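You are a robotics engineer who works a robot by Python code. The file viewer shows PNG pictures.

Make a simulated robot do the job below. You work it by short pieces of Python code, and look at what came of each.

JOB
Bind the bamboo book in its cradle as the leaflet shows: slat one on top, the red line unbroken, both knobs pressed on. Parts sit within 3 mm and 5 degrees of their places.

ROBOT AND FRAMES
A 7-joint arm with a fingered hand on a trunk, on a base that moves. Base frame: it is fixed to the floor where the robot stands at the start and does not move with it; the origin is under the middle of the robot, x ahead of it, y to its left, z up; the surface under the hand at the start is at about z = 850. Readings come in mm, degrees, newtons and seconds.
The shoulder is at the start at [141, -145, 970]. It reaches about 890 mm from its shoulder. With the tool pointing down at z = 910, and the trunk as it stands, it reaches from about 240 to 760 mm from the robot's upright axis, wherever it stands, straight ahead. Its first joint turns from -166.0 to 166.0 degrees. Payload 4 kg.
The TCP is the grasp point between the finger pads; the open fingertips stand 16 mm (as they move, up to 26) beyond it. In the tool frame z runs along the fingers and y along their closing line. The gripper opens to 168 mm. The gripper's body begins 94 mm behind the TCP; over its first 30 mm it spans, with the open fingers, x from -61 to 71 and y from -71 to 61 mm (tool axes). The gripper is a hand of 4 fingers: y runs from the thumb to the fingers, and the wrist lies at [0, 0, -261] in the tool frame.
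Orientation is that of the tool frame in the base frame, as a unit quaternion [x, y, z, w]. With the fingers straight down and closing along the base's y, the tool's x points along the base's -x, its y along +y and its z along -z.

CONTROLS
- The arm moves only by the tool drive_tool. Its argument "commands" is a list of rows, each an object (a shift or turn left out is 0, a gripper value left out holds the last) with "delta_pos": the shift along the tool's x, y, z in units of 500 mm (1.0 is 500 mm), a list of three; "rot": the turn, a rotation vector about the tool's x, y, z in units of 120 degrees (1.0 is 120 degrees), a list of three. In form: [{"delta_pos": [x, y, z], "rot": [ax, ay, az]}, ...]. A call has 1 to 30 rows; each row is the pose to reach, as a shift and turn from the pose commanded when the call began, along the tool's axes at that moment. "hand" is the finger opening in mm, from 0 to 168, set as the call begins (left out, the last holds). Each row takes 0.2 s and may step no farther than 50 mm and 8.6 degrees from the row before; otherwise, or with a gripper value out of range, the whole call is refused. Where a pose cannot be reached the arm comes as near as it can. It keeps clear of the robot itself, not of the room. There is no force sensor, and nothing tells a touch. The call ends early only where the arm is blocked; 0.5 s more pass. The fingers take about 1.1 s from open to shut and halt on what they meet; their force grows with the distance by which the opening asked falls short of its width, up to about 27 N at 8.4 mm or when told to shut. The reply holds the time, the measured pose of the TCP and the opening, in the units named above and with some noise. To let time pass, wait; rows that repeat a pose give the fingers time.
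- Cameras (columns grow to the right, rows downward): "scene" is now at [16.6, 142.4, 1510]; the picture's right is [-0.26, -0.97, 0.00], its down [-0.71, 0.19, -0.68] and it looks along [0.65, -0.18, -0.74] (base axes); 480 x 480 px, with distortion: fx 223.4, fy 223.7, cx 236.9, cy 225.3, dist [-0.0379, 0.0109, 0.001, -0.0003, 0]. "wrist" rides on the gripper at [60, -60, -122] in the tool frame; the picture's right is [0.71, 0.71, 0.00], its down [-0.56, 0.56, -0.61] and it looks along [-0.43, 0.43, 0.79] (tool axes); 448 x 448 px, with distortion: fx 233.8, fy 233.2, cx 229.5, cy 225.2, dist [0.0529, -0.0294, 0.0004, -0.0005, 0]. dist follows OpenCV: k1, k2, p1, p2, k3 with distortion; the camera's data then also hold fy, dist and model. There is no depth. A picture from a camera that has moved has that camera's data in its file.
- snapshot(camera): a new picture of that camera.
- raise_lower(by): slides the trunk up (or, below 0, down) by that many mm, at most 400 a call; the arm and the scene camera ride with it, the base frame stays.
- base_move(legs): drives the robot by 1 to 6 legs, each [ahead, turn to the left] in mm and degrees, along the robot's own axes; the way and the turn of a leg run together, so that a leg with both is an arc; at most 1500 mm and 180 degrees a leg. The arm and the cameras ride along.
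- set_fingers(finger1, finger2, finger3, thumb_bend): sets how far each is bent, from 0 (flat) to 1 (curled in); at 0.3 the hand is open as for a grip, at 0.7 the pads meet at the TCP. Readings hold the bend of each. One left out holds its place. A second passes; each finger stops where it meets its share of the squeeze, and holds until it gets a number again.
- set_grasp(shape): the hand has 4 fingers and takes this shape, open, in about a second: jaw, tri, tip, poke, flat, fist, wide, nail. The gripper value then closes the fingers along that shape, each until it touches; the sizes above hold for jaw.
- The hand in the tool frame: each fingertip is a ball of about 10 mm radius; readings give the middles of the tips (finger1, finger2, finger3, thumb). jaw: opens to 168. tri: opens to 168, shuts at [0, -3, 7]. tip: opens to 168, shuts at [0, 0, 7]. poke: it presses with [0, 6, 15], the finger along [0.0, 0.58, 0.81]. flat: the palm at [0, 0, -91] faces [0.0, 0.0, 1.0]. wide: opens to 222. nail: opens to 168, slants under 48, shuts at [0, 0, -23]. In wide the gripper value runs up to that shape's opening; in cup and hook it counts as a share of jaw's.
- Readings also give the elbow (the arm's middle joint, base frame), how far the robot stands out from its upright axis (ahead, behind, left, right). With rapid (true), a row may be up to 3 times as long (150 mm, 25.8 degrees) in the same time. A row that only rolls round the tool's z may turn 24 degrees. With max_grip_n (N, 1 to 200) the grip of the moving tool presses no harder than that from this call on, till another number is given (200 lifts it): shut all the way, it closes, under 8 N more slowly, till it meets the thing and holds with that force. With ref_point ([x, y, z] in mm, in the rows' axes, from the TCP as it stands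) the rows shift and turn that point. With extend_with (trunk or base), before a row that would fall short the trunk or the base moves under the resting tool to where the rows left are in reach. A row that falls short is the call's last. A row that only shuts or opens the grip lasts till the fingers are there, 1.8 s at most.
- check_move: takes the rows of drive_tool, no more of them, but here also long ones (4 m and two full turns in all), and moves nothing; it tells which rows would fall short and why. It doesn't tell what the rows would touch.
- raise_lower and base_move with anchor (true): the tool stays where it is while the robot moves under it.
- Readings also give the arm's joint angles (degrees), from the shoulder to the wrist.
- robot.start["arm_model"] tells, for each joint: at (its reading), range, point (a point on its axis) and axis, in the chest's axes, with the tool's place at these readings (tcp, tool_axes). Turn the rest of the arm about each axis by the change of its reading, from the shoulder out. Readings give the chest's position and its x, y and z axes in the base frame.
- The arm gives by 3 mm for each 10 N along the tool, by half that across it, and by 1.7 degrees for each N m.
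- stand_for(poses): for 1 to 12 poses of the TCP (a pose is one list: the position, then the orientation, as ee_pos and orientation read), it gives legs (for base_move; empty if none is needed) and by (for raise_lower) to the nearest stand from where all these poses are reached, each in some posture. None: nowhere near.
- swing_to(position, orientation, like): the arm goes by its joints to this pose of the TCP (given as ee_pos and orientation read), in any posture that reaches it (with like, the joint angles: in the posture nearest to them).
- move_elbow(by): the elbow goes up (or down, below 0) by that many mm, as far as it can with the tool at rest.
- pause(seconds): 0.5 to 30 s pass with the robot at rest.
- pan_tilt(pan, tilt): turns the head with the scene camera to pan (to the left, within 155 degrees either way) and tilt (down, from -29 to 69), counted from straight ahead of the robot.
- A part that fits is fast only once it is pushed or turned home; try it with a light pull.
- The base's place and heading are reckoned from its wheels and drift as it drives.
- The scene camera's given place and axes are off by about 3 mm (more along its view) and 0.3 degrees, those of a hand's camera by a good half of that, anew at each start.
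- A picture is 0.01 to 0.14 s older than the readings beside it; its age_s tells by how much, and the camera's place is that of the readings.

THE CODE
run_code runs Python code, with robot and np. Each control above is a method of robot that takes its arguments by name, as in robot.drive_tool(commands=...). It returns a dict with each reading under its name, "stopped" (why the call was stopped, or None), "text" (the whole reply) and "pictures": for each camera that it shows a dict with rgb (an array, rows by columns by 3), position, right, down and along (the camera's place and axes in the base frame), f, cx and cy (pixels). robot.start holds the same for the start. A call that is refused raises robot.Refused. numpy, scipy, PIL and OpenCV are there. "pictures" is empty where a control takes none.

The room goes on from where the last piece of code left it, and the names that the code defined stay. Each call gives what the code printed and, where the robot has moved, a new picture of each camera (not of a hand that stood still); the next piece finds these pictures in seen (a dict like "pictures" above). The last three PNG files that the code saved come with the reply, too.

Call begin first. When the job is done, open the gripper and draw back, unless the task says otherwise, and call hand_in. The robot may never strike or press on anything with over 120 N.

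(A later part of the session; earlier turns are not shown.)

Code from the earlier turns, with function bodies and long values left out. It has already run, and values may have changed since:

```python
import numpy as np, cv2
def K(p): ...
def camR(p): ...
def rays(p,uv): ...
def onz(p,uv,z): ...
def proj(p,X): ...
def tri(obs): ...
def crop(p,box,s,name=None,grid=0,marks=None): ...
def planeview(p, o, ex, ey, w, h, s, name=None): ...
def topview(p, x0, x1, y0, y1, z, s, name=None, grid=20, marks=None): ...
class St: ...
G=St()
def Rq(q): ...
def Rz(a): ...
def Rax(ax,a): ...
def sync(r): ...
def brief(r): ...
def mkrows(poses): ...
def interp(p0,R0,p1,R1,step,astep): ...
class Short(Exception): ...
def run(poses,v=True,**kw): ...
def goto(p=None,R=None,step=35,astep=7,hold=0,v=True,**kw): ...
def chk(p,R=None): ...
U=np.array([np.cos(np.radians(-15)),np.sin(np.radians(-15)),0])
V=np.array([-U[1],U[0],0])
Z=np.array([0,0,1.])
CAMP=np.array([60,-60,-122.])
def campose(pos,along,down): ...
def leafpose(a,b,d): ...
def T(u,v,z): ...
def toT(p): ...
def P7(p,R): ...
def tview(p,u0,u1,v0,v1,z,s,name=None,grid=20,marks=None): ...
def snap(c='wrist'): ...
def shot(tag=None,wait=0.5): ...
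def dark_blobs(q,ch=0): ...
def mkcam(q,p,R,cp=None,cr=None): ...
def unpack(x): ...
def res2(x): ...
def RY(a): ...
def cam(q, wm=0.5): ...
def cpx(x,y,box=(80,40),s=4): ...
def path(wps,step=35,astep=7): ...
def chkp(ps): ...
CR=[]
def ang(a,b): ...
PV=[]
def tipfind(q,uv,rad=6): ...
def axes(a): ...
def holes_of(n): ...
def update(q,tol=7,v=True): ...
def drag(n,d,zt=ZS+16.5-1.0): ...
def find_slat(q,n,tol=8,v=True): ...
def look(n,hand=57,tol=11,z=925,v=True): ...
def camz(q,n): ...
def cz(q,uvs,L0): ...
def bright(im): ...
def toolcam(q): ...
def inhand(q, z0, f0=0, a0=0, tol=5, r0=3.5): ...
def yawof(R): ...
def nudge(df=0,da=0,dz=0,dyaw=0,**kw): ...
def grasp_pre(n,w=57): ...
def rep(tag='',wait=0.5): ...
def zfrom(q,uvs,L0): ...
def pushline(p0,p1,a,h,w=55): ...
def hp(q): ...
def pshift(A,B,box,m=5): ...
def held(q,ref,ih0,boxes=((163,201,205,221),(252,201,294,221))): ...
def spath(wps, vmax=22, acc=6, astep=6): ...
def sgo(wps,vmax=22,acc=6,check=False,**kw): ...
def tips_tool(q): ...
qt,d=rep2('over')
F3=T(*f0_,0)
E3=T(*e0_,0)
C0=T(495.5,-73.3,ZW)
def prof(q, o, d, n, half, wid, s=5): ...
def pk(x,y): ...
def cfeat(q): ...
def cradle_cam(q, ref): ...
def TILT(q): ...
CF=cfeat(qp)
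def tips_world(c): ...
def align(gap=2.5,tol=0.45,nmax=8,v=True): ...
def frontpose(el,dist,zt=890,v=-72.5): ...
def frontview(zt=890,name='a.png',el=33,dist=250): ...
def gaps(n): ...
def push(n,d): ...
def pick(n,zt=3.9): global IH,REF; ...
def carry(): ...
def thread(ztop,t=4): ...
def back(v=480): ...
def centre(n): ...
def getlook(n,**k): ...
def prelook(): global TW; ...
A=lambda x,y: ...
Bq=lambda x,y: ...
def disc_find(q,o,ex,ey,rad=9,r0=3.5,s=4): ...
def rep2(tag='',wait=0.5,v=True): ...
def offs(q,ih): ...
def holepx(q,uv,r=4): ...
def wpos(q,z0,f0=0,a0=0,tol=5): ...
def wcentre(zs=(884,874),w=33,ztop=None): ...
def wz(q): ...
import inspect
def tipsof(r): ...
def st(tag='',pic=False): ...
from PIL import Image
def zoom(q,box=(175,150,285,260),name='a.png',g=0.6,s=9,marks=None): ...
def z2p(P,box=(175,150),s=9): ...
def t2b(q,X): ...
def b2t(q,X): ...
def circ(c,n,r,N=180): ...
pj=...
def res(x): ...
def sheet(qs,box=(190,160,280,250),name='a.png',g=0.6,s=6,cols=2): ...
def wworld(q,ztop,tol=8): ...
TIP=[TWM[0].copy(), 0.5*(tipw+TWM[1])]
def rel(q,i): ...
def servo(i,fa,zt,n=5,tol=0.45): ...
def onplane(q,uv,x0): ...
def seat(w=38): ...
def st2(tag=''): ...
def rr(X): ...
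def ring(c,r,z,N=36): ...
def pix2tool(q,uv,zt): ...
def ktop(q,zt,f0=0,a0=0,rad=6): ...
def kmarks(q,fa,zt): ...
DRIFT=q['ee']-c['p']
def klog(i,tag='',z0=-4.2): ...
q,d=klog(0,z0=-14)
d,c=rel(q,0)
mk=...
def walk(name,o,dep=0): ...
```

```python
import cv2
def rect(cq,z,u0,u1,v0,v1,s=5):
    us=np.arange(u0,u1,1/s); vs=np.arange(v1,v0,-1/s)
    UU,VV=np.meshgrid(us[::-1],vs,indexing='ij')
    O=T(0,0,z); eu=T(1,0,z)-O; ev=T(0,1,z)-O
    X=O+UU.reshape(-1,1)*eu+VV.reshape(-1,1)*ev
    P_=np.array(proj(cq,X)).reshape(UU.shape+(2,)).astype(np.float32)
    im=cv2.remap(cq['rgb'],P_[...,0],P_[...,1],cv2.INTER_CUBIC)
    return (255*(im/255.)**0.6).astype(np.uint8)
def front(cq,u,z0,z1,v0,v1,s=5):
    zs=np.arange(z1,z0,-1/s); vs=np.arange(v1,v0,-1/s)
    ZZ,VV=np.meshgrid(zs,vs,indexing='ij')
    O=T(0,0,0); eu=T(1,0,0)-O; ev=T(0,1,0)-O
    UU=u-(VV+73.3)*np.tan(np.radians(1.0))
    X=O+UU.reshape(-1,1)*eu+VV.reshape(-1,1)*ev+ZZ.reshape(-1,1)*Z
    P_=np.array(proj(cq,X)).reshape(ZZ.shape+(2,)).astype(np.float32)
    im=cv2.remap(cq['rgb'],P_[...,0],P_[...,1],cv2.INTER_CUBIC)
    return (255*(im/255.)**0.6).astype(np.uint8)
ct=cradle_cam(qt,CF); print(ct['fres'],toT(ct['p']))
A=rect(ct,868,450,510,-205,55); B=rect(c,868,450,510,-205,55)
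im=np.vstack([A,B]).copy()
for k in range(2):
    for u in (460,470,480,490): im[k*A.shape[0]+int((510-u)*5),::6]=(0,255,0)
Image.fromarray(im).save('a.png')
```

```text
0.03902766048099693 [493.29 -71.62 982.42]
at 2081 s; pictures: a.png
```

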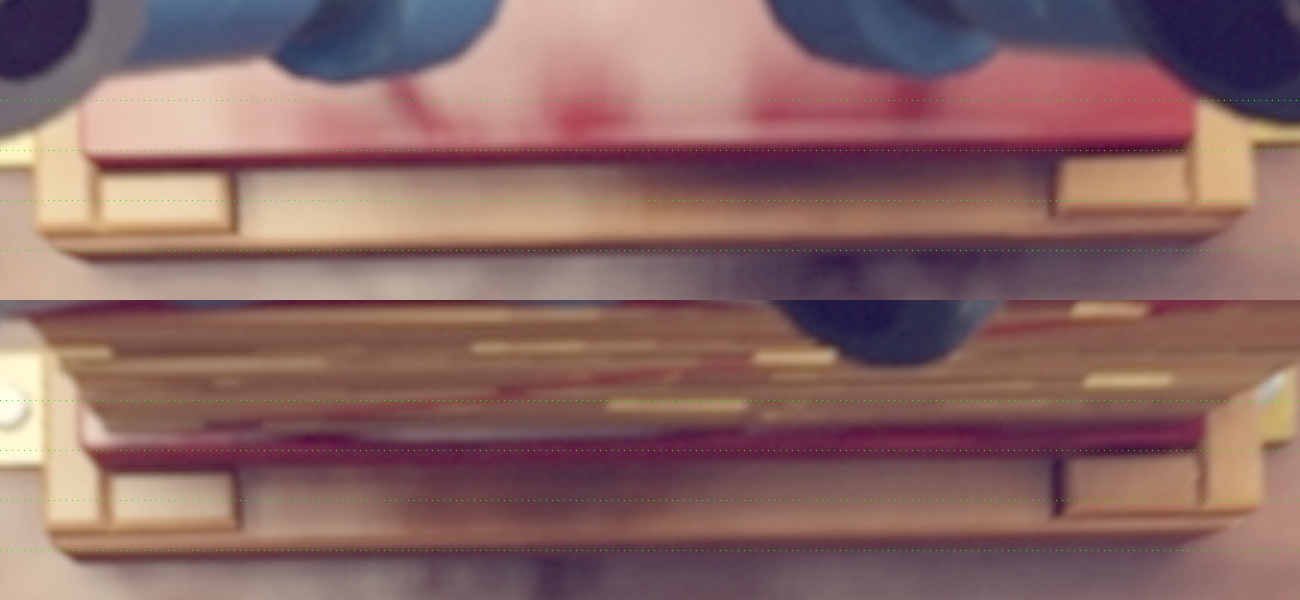

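```python
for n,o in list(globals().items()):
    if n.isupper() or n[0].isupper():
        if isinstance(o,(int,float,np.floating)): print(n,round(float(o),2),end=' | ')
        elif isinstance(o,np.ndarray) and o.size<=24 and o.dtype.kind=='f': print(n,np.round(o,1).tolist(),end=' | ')
print()
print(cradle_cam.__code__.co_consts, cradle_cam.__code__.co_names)
```

```text
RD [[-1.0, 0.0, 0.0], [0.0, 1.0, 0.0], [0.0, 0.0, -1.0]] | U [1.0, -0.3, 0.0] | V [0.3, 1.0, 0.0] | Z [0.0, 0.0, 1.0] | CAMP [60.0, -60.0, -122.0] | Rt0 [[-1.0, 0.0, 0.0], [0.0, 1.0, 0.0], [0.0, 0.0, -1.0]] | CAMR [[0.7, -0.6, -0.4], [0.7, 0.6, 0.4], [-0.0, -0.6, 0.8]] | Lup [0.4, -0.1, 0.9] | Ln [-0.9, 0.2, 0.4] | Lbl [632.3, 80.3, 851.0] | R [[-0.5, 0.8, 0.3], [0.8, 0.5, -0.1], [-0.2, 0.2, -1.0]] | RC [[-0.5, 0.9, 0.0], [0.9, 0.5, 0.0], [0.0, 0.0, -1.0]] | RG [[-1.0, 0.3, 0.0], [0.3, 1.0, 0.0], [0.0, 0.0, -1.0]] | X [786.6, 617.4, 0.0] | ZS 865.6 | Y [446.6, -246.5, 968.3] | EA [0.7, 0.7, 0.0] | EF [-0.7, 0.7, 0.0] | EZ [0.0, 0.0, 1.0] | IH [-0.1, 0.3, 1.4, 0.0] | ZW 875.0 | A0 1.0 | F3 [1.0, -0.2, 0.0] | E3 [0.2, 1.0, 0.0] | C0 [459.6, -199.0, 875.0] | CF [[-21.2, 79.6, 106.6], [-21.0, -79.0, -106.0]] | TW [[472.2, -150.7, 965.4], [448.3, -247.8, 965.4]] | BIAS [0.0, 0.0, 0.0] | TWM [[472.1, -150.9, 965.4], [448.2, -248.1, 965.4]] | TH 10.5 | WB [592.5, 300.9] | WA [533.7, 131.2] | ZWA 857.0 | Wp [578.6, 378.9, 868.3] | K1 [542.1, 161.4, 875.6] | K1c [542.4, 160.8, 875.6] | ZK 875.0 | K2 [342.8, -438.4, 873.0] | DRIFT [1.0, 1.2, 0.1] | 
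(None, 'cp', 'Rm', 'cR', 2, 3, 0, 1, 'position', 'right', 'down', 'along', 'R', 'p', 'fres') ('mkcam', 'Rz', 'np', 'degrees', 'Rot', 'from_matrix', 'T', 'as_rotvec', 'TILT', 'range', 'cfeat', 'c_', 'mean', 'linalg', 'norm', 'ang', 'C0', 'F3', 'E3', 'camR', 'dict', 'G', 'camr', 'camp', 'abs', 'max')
at 2081 s; pictures: none, as the robot has not moved
```

```python
def crect(cq,z,f0,f1,e0,e1,s=12,g=0.6):
    fs=np.arange(f1,f0,-1/s); es=np.arange(e1,e0,-1/s)
    FF,EE=np.meshgrid(fs,es,indexing='ij')
    X=np.array([C0[0],C0[1],z])+FF.reshape(-1,1)*F3+EE.reshape(-1,1)*E3
    P_=np.array(proj(cq,X)).reshape(FF.shape+(2,)).astype(np.float32)
    im=cv2.remap(cq['rgb'],P_[...,0],P_[...,1],cv2.INTER_CUBIC)
    im=(255*(im/255.)**g).astype(np.uint8)
    for f in (-21.1,-15):
        if f0<f<f1: im[int((f1-f)*s),::8]=(0,255,0)
    for e in (106.3,-106.3):
        if e0<e<e1: im[::8,int((e1-e)*s)]=(0,255,0)
    return im
def avgshot(n=4):
    L=[shot(wait=0.5) if i==0 else snapw() for i in range(n)]
    return L
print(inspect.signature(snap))
qq=[shot() for i in range(3)]
qm=dict(qq[-1]); qm['rgb']=np.mean([x['rgb'] for x in qq],axis=0).astype(np.uint8)
c=cradle_cam(qm,CF); cm=dict(c); cm['rgb']=qm['rgb']
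rows=[]
for cq in (ct,cm):
    rows.append(np.hstack([crect(cq,875,-36,-4,65,118),crect(cq,875,-36,-4,-118,-65)]))
Image.fromarray(np.vstack(rows)).save('a.png')
for cq in (ct,cm): print('cam f,e,z',(cq['position']-C0)@F3,(cq['position']-C0)@E3,cq['position'][2])
```

```text
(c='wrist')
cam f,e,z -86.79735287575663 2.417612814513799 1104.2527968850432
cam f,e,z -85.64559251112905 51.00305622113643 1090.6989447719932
at 2083 s; pictures: scene, wrist, a.png
```

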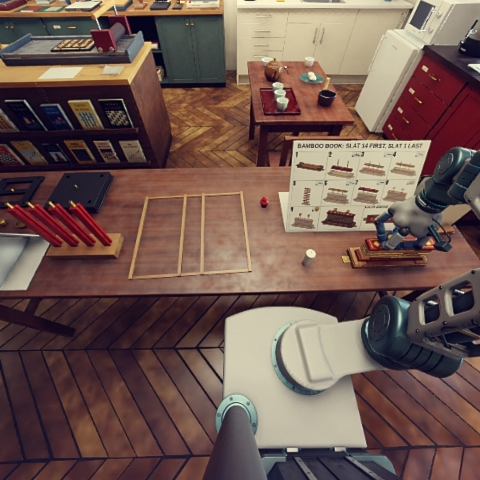

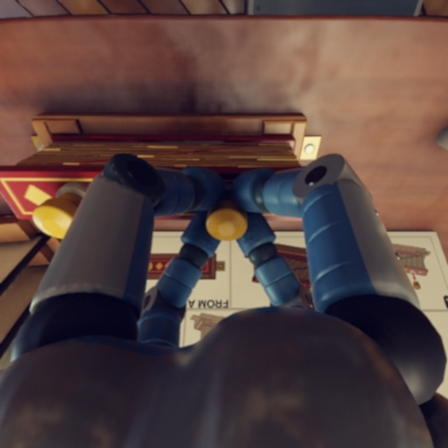

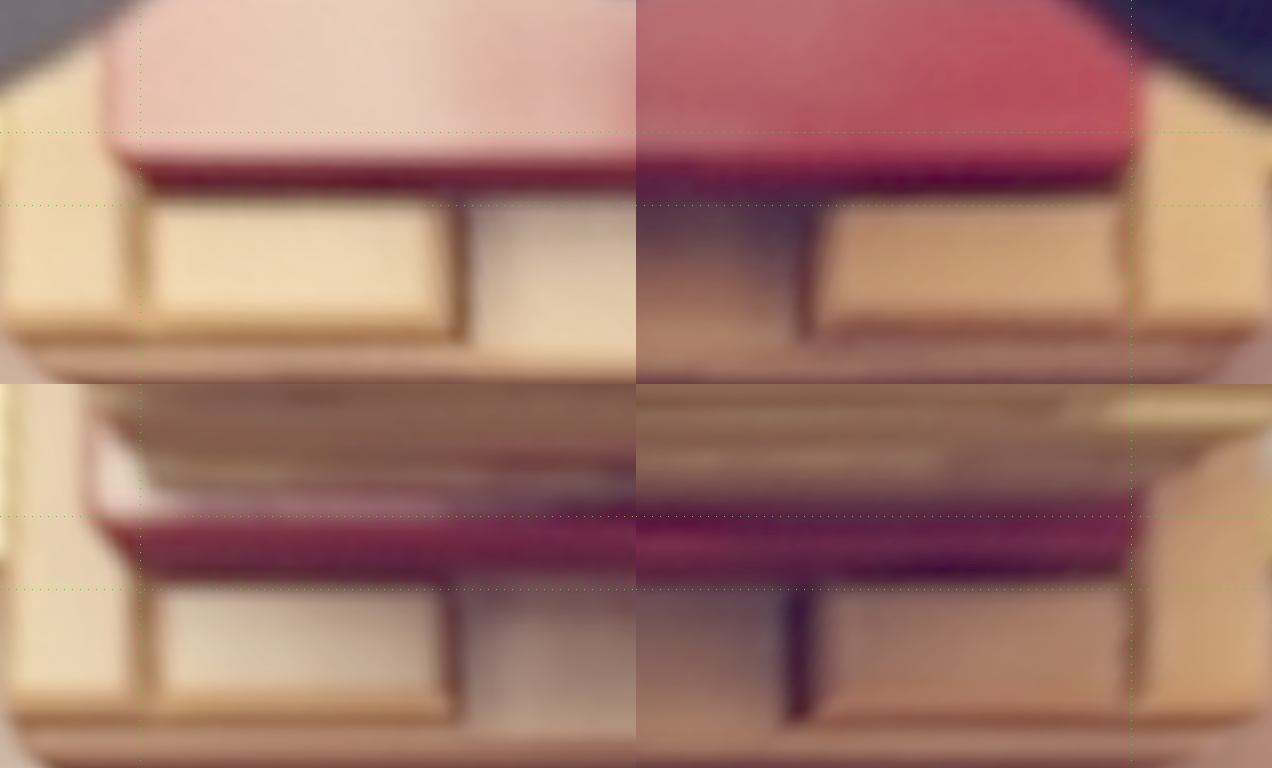

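```python
def ends(name='a.png',n=2,prev=None):
    qq=[shot() for i in range(n)]
    qm=dict(qq[-1]); qm['rgb']=np.mean([x['rgb'] for x in qq],axis=0).astype(np.uint8)
    c=cradle_cam(qm,CF); cm=dict(c); cm['rgb']=qm['rgb']
    return np.hstack([crect(cm,875,-32,-8,65,118),crect(cm,875,-32,-8,-118,-65)])
rows=[]
nudge(dz=973.0-G.p[2],hold=1); q,d=klog(0,z0=-16); rows.append(ends())
for k in range(3):
    e=d[:2]-[1.2,1.5]
    if abs(e[1])<0.5: break
    nudge(df=np.clip(e[0],-0.5,0.5),da=e[1],hold=1); q,d=klog(0,z0=-16)
rows.append(ends())
for z in (970.5,968.0,966.0):
    nudge(dz=z-G.p[2],hold=1); q,d=klog(0,z0=-16)
    if q['ee'][2]-G.p[2]>2.3: print('resists'); break
rows.append(ends())
Image.fromarray(np.vstack(rows)).save('a.png')
```

```text
cmd 973.0 ee 972.3 tip [ 1.28 -1.45  6.14] fres 0.61 knob [ 0.9 -1.5] w 25.5
 cmd 973.0 ee 972.5 tip [1.16 1.88 6.23] fres 0.50 knob [ 0.9 -1.3] w 25.2
 cmd 970.5 ee 969.1 tip [1.18 1.95 3.95] fres 0.53 knob [ 0.7 -1.3] w 25.5
 cmd 968.0 ee 966.8 tip [0.72 1.06 1.82] fres 0.59 knob [ 0.5 -0.7] w 24.8
 cmd 966.0 ee 964.7 tip [0.74 0.79 0.22] fres 0.50 knob [ 0.9 -0.3] w 25.2
at 2093 s; pictures: scene, wrist, a.png
```

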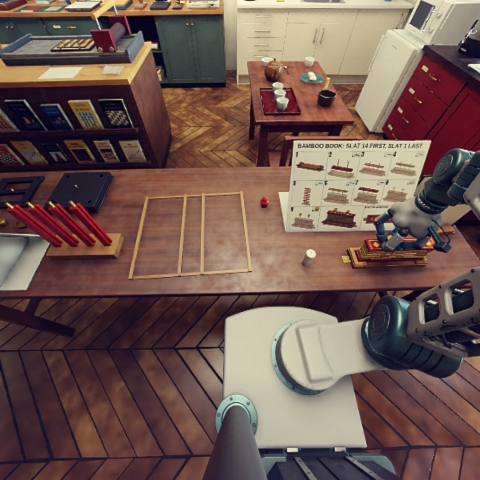

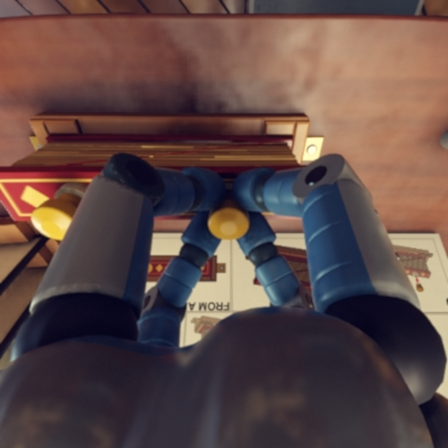

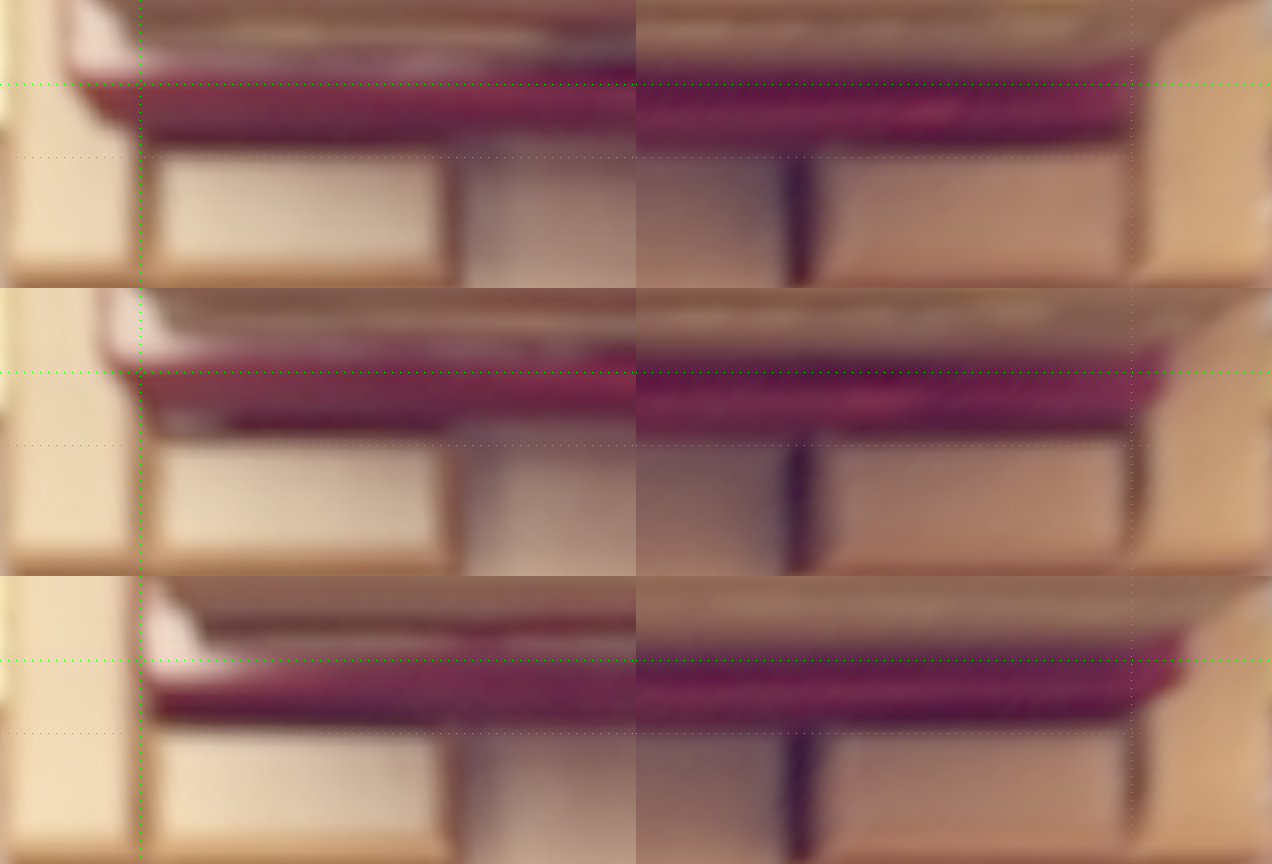

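```python
nudge(dz=-2.0,da=0.8,hold=1); q,d=klog(0,z0=-16); rows=[ends()]
nudge(dz=1.2,hold=1); q,d=klog(0,z0=-16)
goto(hand=30,hold=4,v=False); goto(hand=48,hold=4,v=False); q=shot(); rows.append(ends())
Image.fromarray(np.vstack(rows)).save('b.png')
nudge(dz=25); nudge(dz=30)
goto(T(500,-72,1025),hand=168,hold=3,v=False)
q=shot(); d,c=rel(q,0)
mk=[]
for i in (0,1):
    mk+=[(*p,'lime') for p in pj(c,ring(TIP[i],4.8,979.8,12))]
    mk+=[(*p,'red') for p in pj(c,ring(TIP[i],12.3,975.6,24))]
zoom(q,(90,85,370,215),s=5,g=0.8,marks=mk,name='a.png')
```

```text
cmd 964.0 ee 964.8 tip [ 0.74  0.19 -0.81] fres 0.42 knob [ 1.3 -0.1] w 26.0
 cmd 965.2 ee 965.1 tip [ 0.61 -0.12 -0.49] fres 0.42 knob [ 1.1 -0.5] w 25.4
at 2104 s; pictures: scene, wrist, b.png, a.png
```

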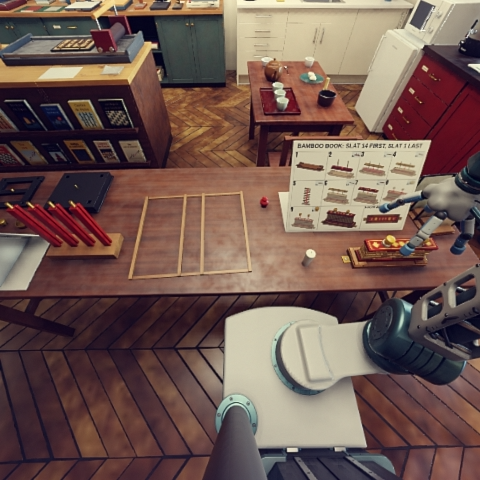

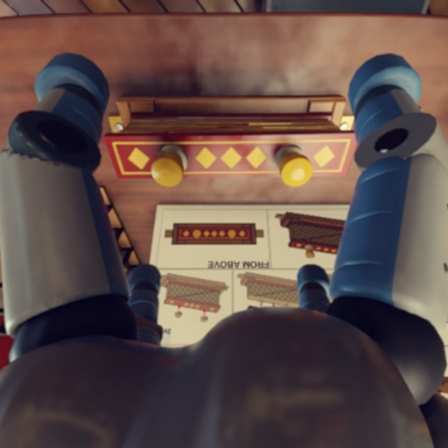

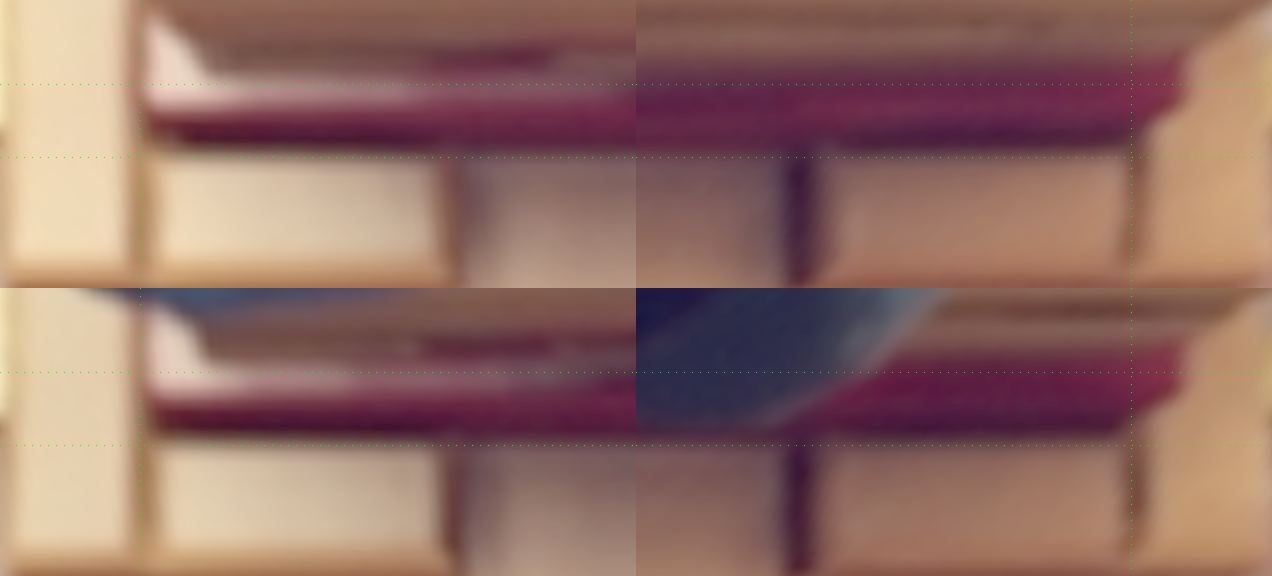

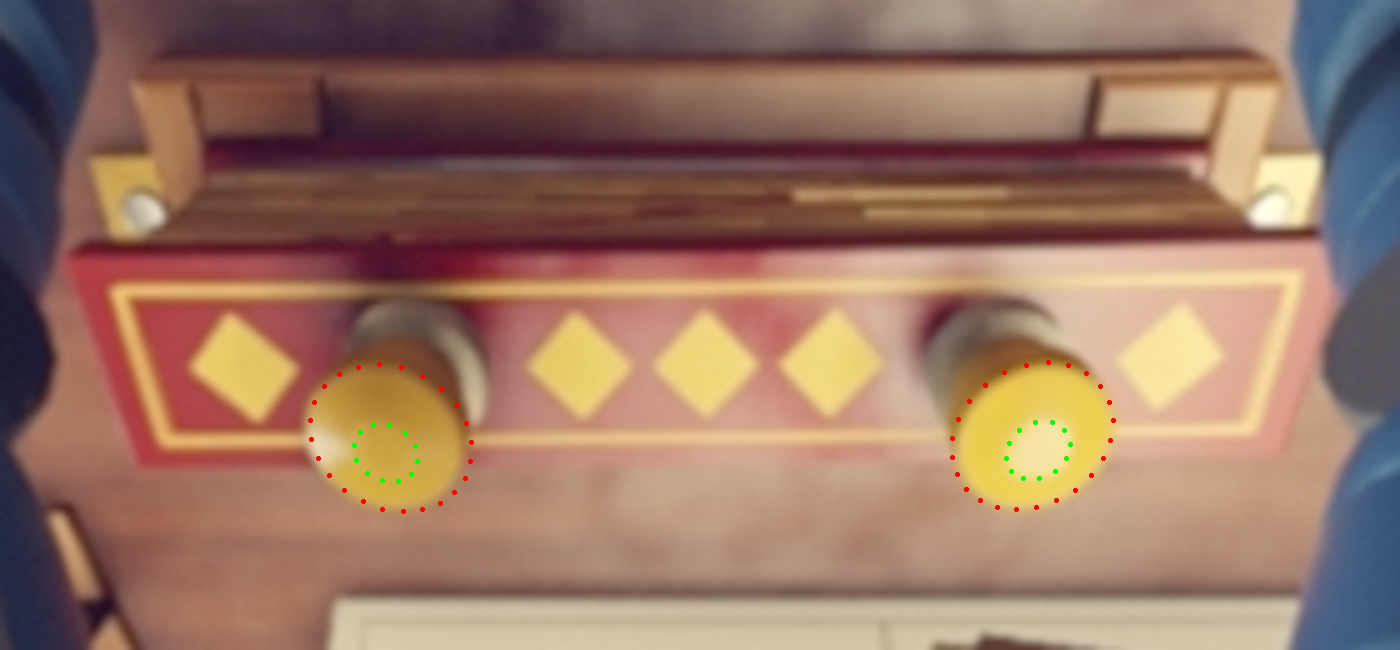

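```python
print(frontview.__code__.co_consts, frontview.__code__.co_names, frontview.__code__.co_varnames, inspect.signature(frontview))
from scipy.spatial.transform import Rotation as Rot
def tiltR(deg):
    Vv=T(0,1,0)-T(0,0,0)
    return Rot.from_rotvec(-np.radians(deg)*Vv).as_matrix()@RY(1)
Rf=tiltR(32); camp=T(255,-78,995); pf=camp-Rf@CAMP
print(toT(pf), np.round([Rf[:,2]@U,Rf[:,2]@V,Rf[2,2]],2))
for t in ([94,0,17],[0,94,17],[-94,0,17],[0,-94,17],[0,0,-261]): print(np.round(toT(pf+Rf@np.array(t))))
wps=[(T(470,-75,1060),RY(1)),(T(400,-78,1050),tiltR(20)),(pf,Rf)]
print(chkp(wps))
```

```text
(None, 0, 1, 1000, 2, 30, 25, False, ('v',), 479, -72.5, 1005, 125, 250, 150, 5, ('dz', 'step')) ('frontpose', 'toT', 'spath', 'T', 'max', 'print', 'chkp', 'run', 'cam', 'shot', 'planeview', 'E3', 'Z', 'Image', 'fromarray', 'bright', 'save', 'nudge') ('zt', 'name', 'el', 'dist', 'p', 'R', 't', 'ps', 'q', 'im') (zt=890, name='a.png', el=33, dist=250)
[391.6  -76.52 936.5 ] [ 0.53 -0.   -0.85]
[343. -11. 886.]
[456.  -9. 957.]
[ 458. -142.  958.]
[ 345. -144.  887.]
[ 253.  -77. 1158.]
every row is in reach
at 2104 s; pictures: scene, wrist
```

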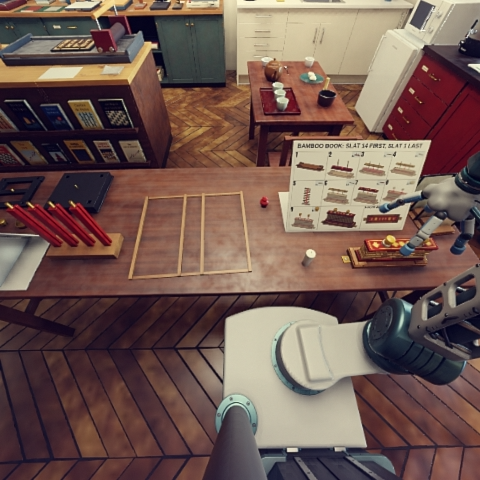

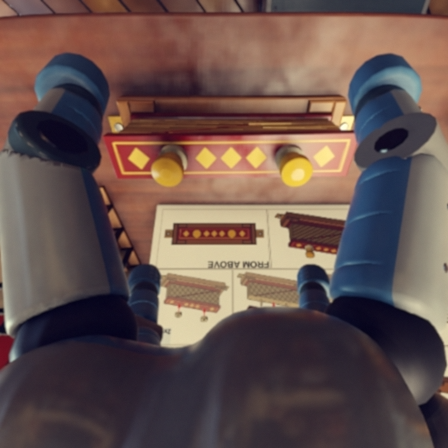

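```python
camp=T(228,-78,1005); pf=camp-Rf@CAMP
wps=[(T(470,-75,1065),RY(1)),(T(385,-78,1045),tiltR(20)),(pf,Rf)]
print(chkp(wps))
r=sgo(wps,vmax=16,acc=4); print(r['stopped'],r['joint angles'],r['chest position'],toT(np.array(r['ee_pos'])))
qq=[shot() for i in range(3)]
qf=dict(qq[-1]); qf['rgb']=np.mean([x['rgb'] for x in qq],axis=0).astype(np.uint8)
im=front(qf,477+DRIFT@U,845,1000,-200,55,s=5)
Image.fromarray(im).save('a.png')
```

```text
every row is in reach
None [127.7, -54.9, -9.0, 139.9, -37.0, 32.8, -94.3] [220.5, 204.3, 1053.3] [363.85 -75.92 945.7 ]
at 2110 s; pictures: scene, wrist, a.png
```

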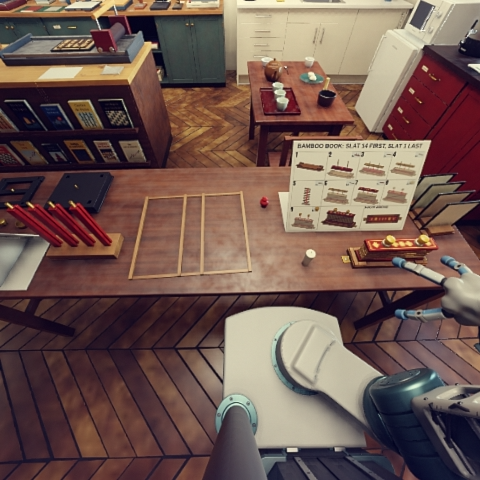

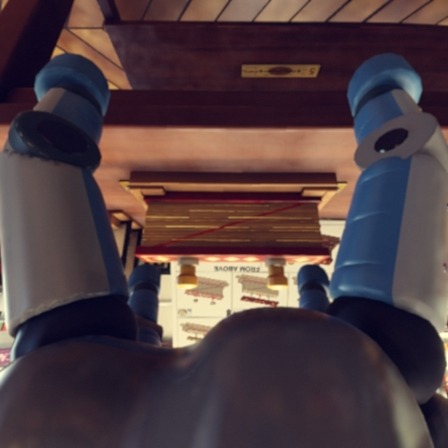

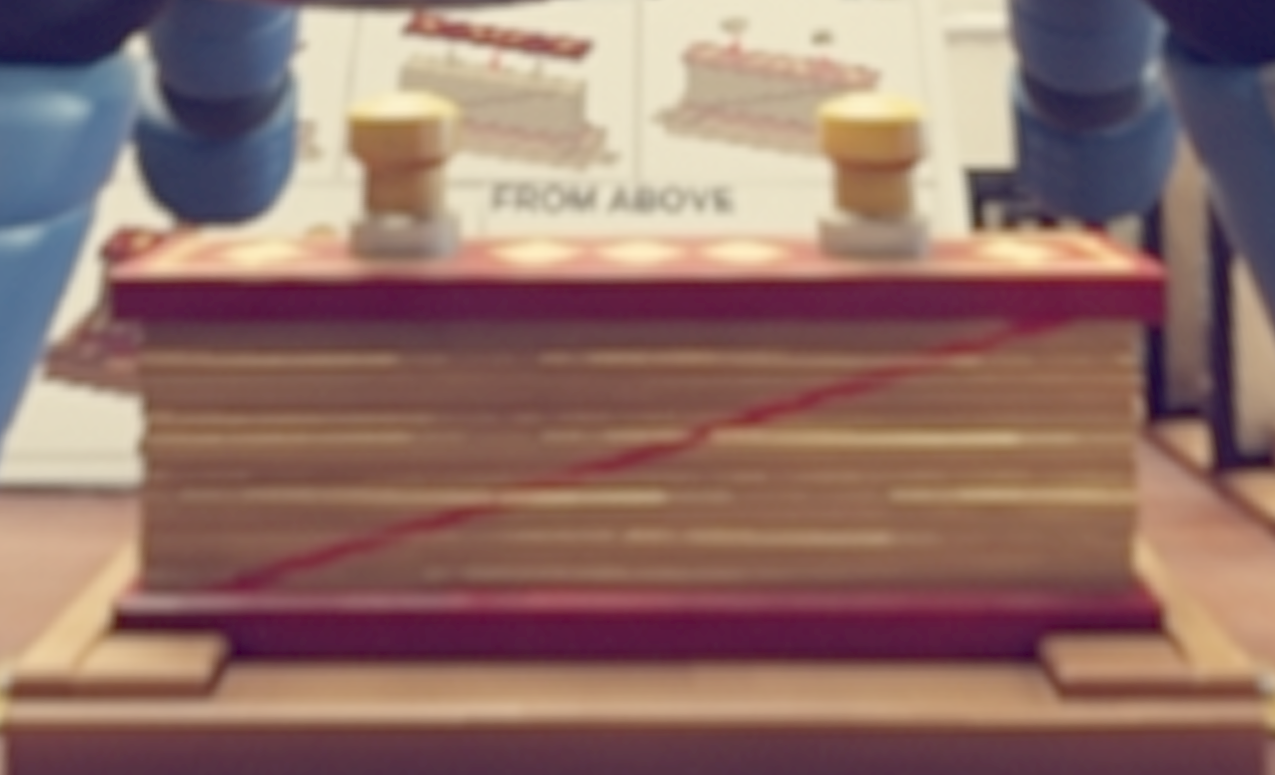

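```python
wps=[(T(375,-78,1050),tiltR(22)),(T(450,-75,1150),RY(1))]
print(chkp(wps))
r=sgo(wps,vmax=16,acc=4); print(r['stopped'],r['joint angles'],r['width'],toT(np.array(r['ee_pos'])))
r=robot.pause(seconds=3)
q=shot(); zoom(q,(120,100,340,230),s=6,g=0.85,name='a.png')
s=snap('scene'); zoom(s,(240,130,480,300),s=5,g=0.85,name='b.png')
```

```text
would fall short: row 2 (row 2: joint 5 at its end (1 is at the shoulder); short by 48.0 mm and 8.0 degrees; another posture of the arm reaches the last pose; with extend_with the robot looks for a place from which the rows are in reach)
None [101.4, -44.0, -1.9, 88.0, -82.4, 82.4, -21.0] 167.6 [ 421.94  -77.53 1108.4 ]
at 2116 s; pictures: scene, wrist, a.png, b.png
```

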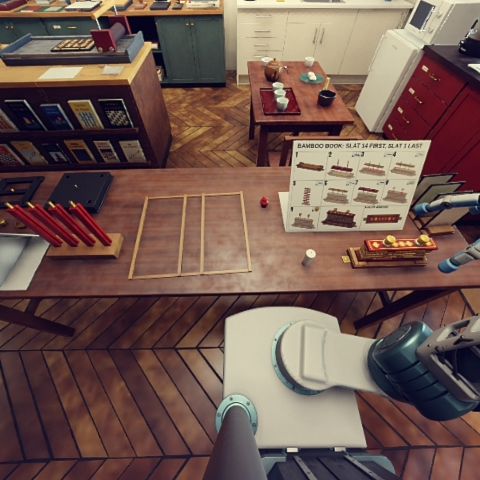

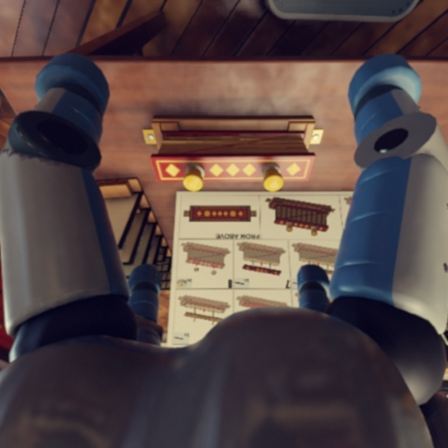

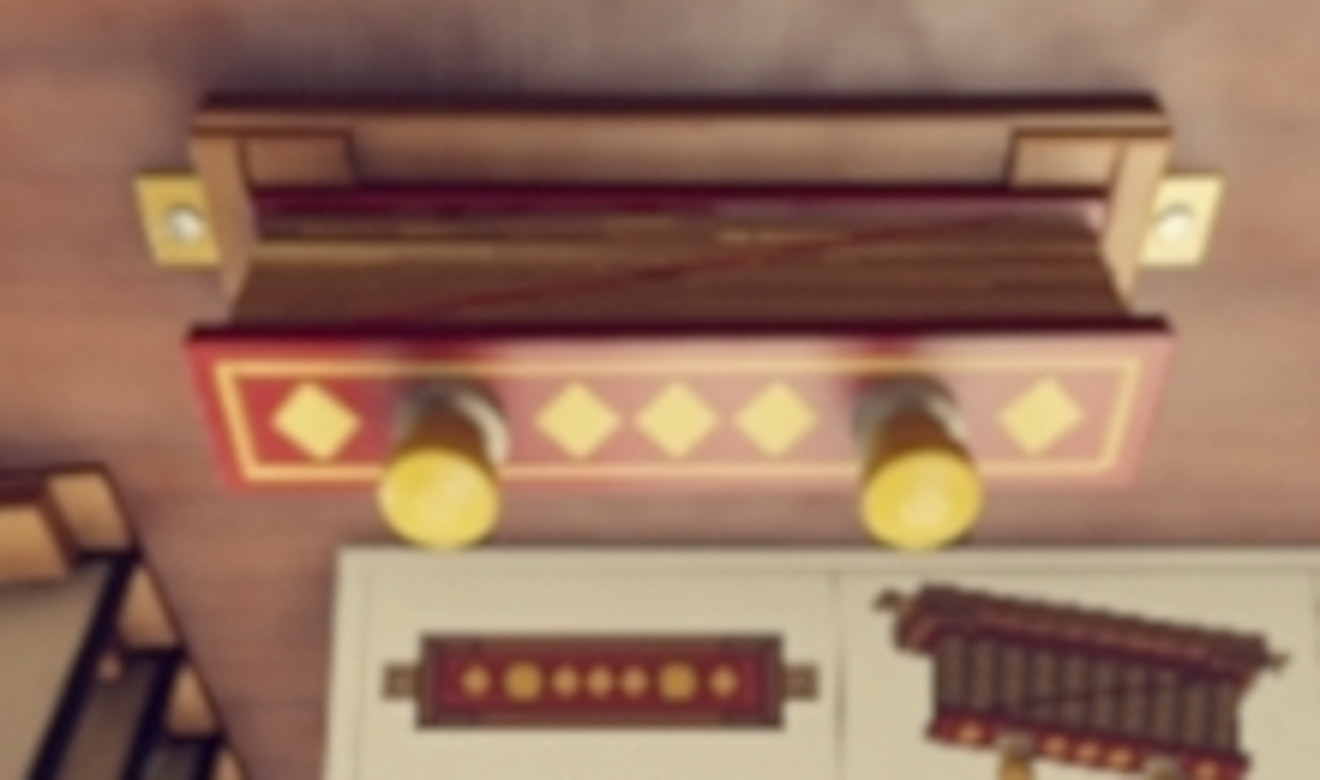

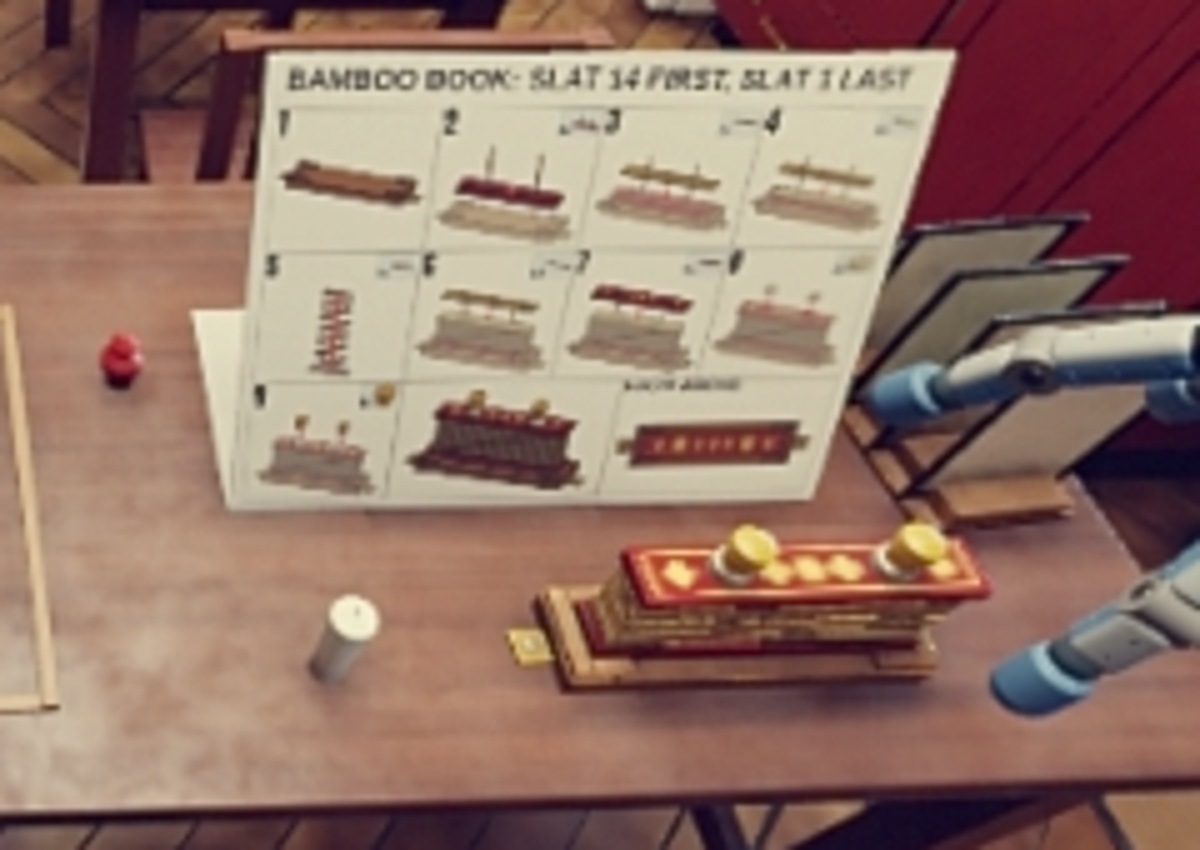

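Request:
hand_in()

```text
Handed in.
```

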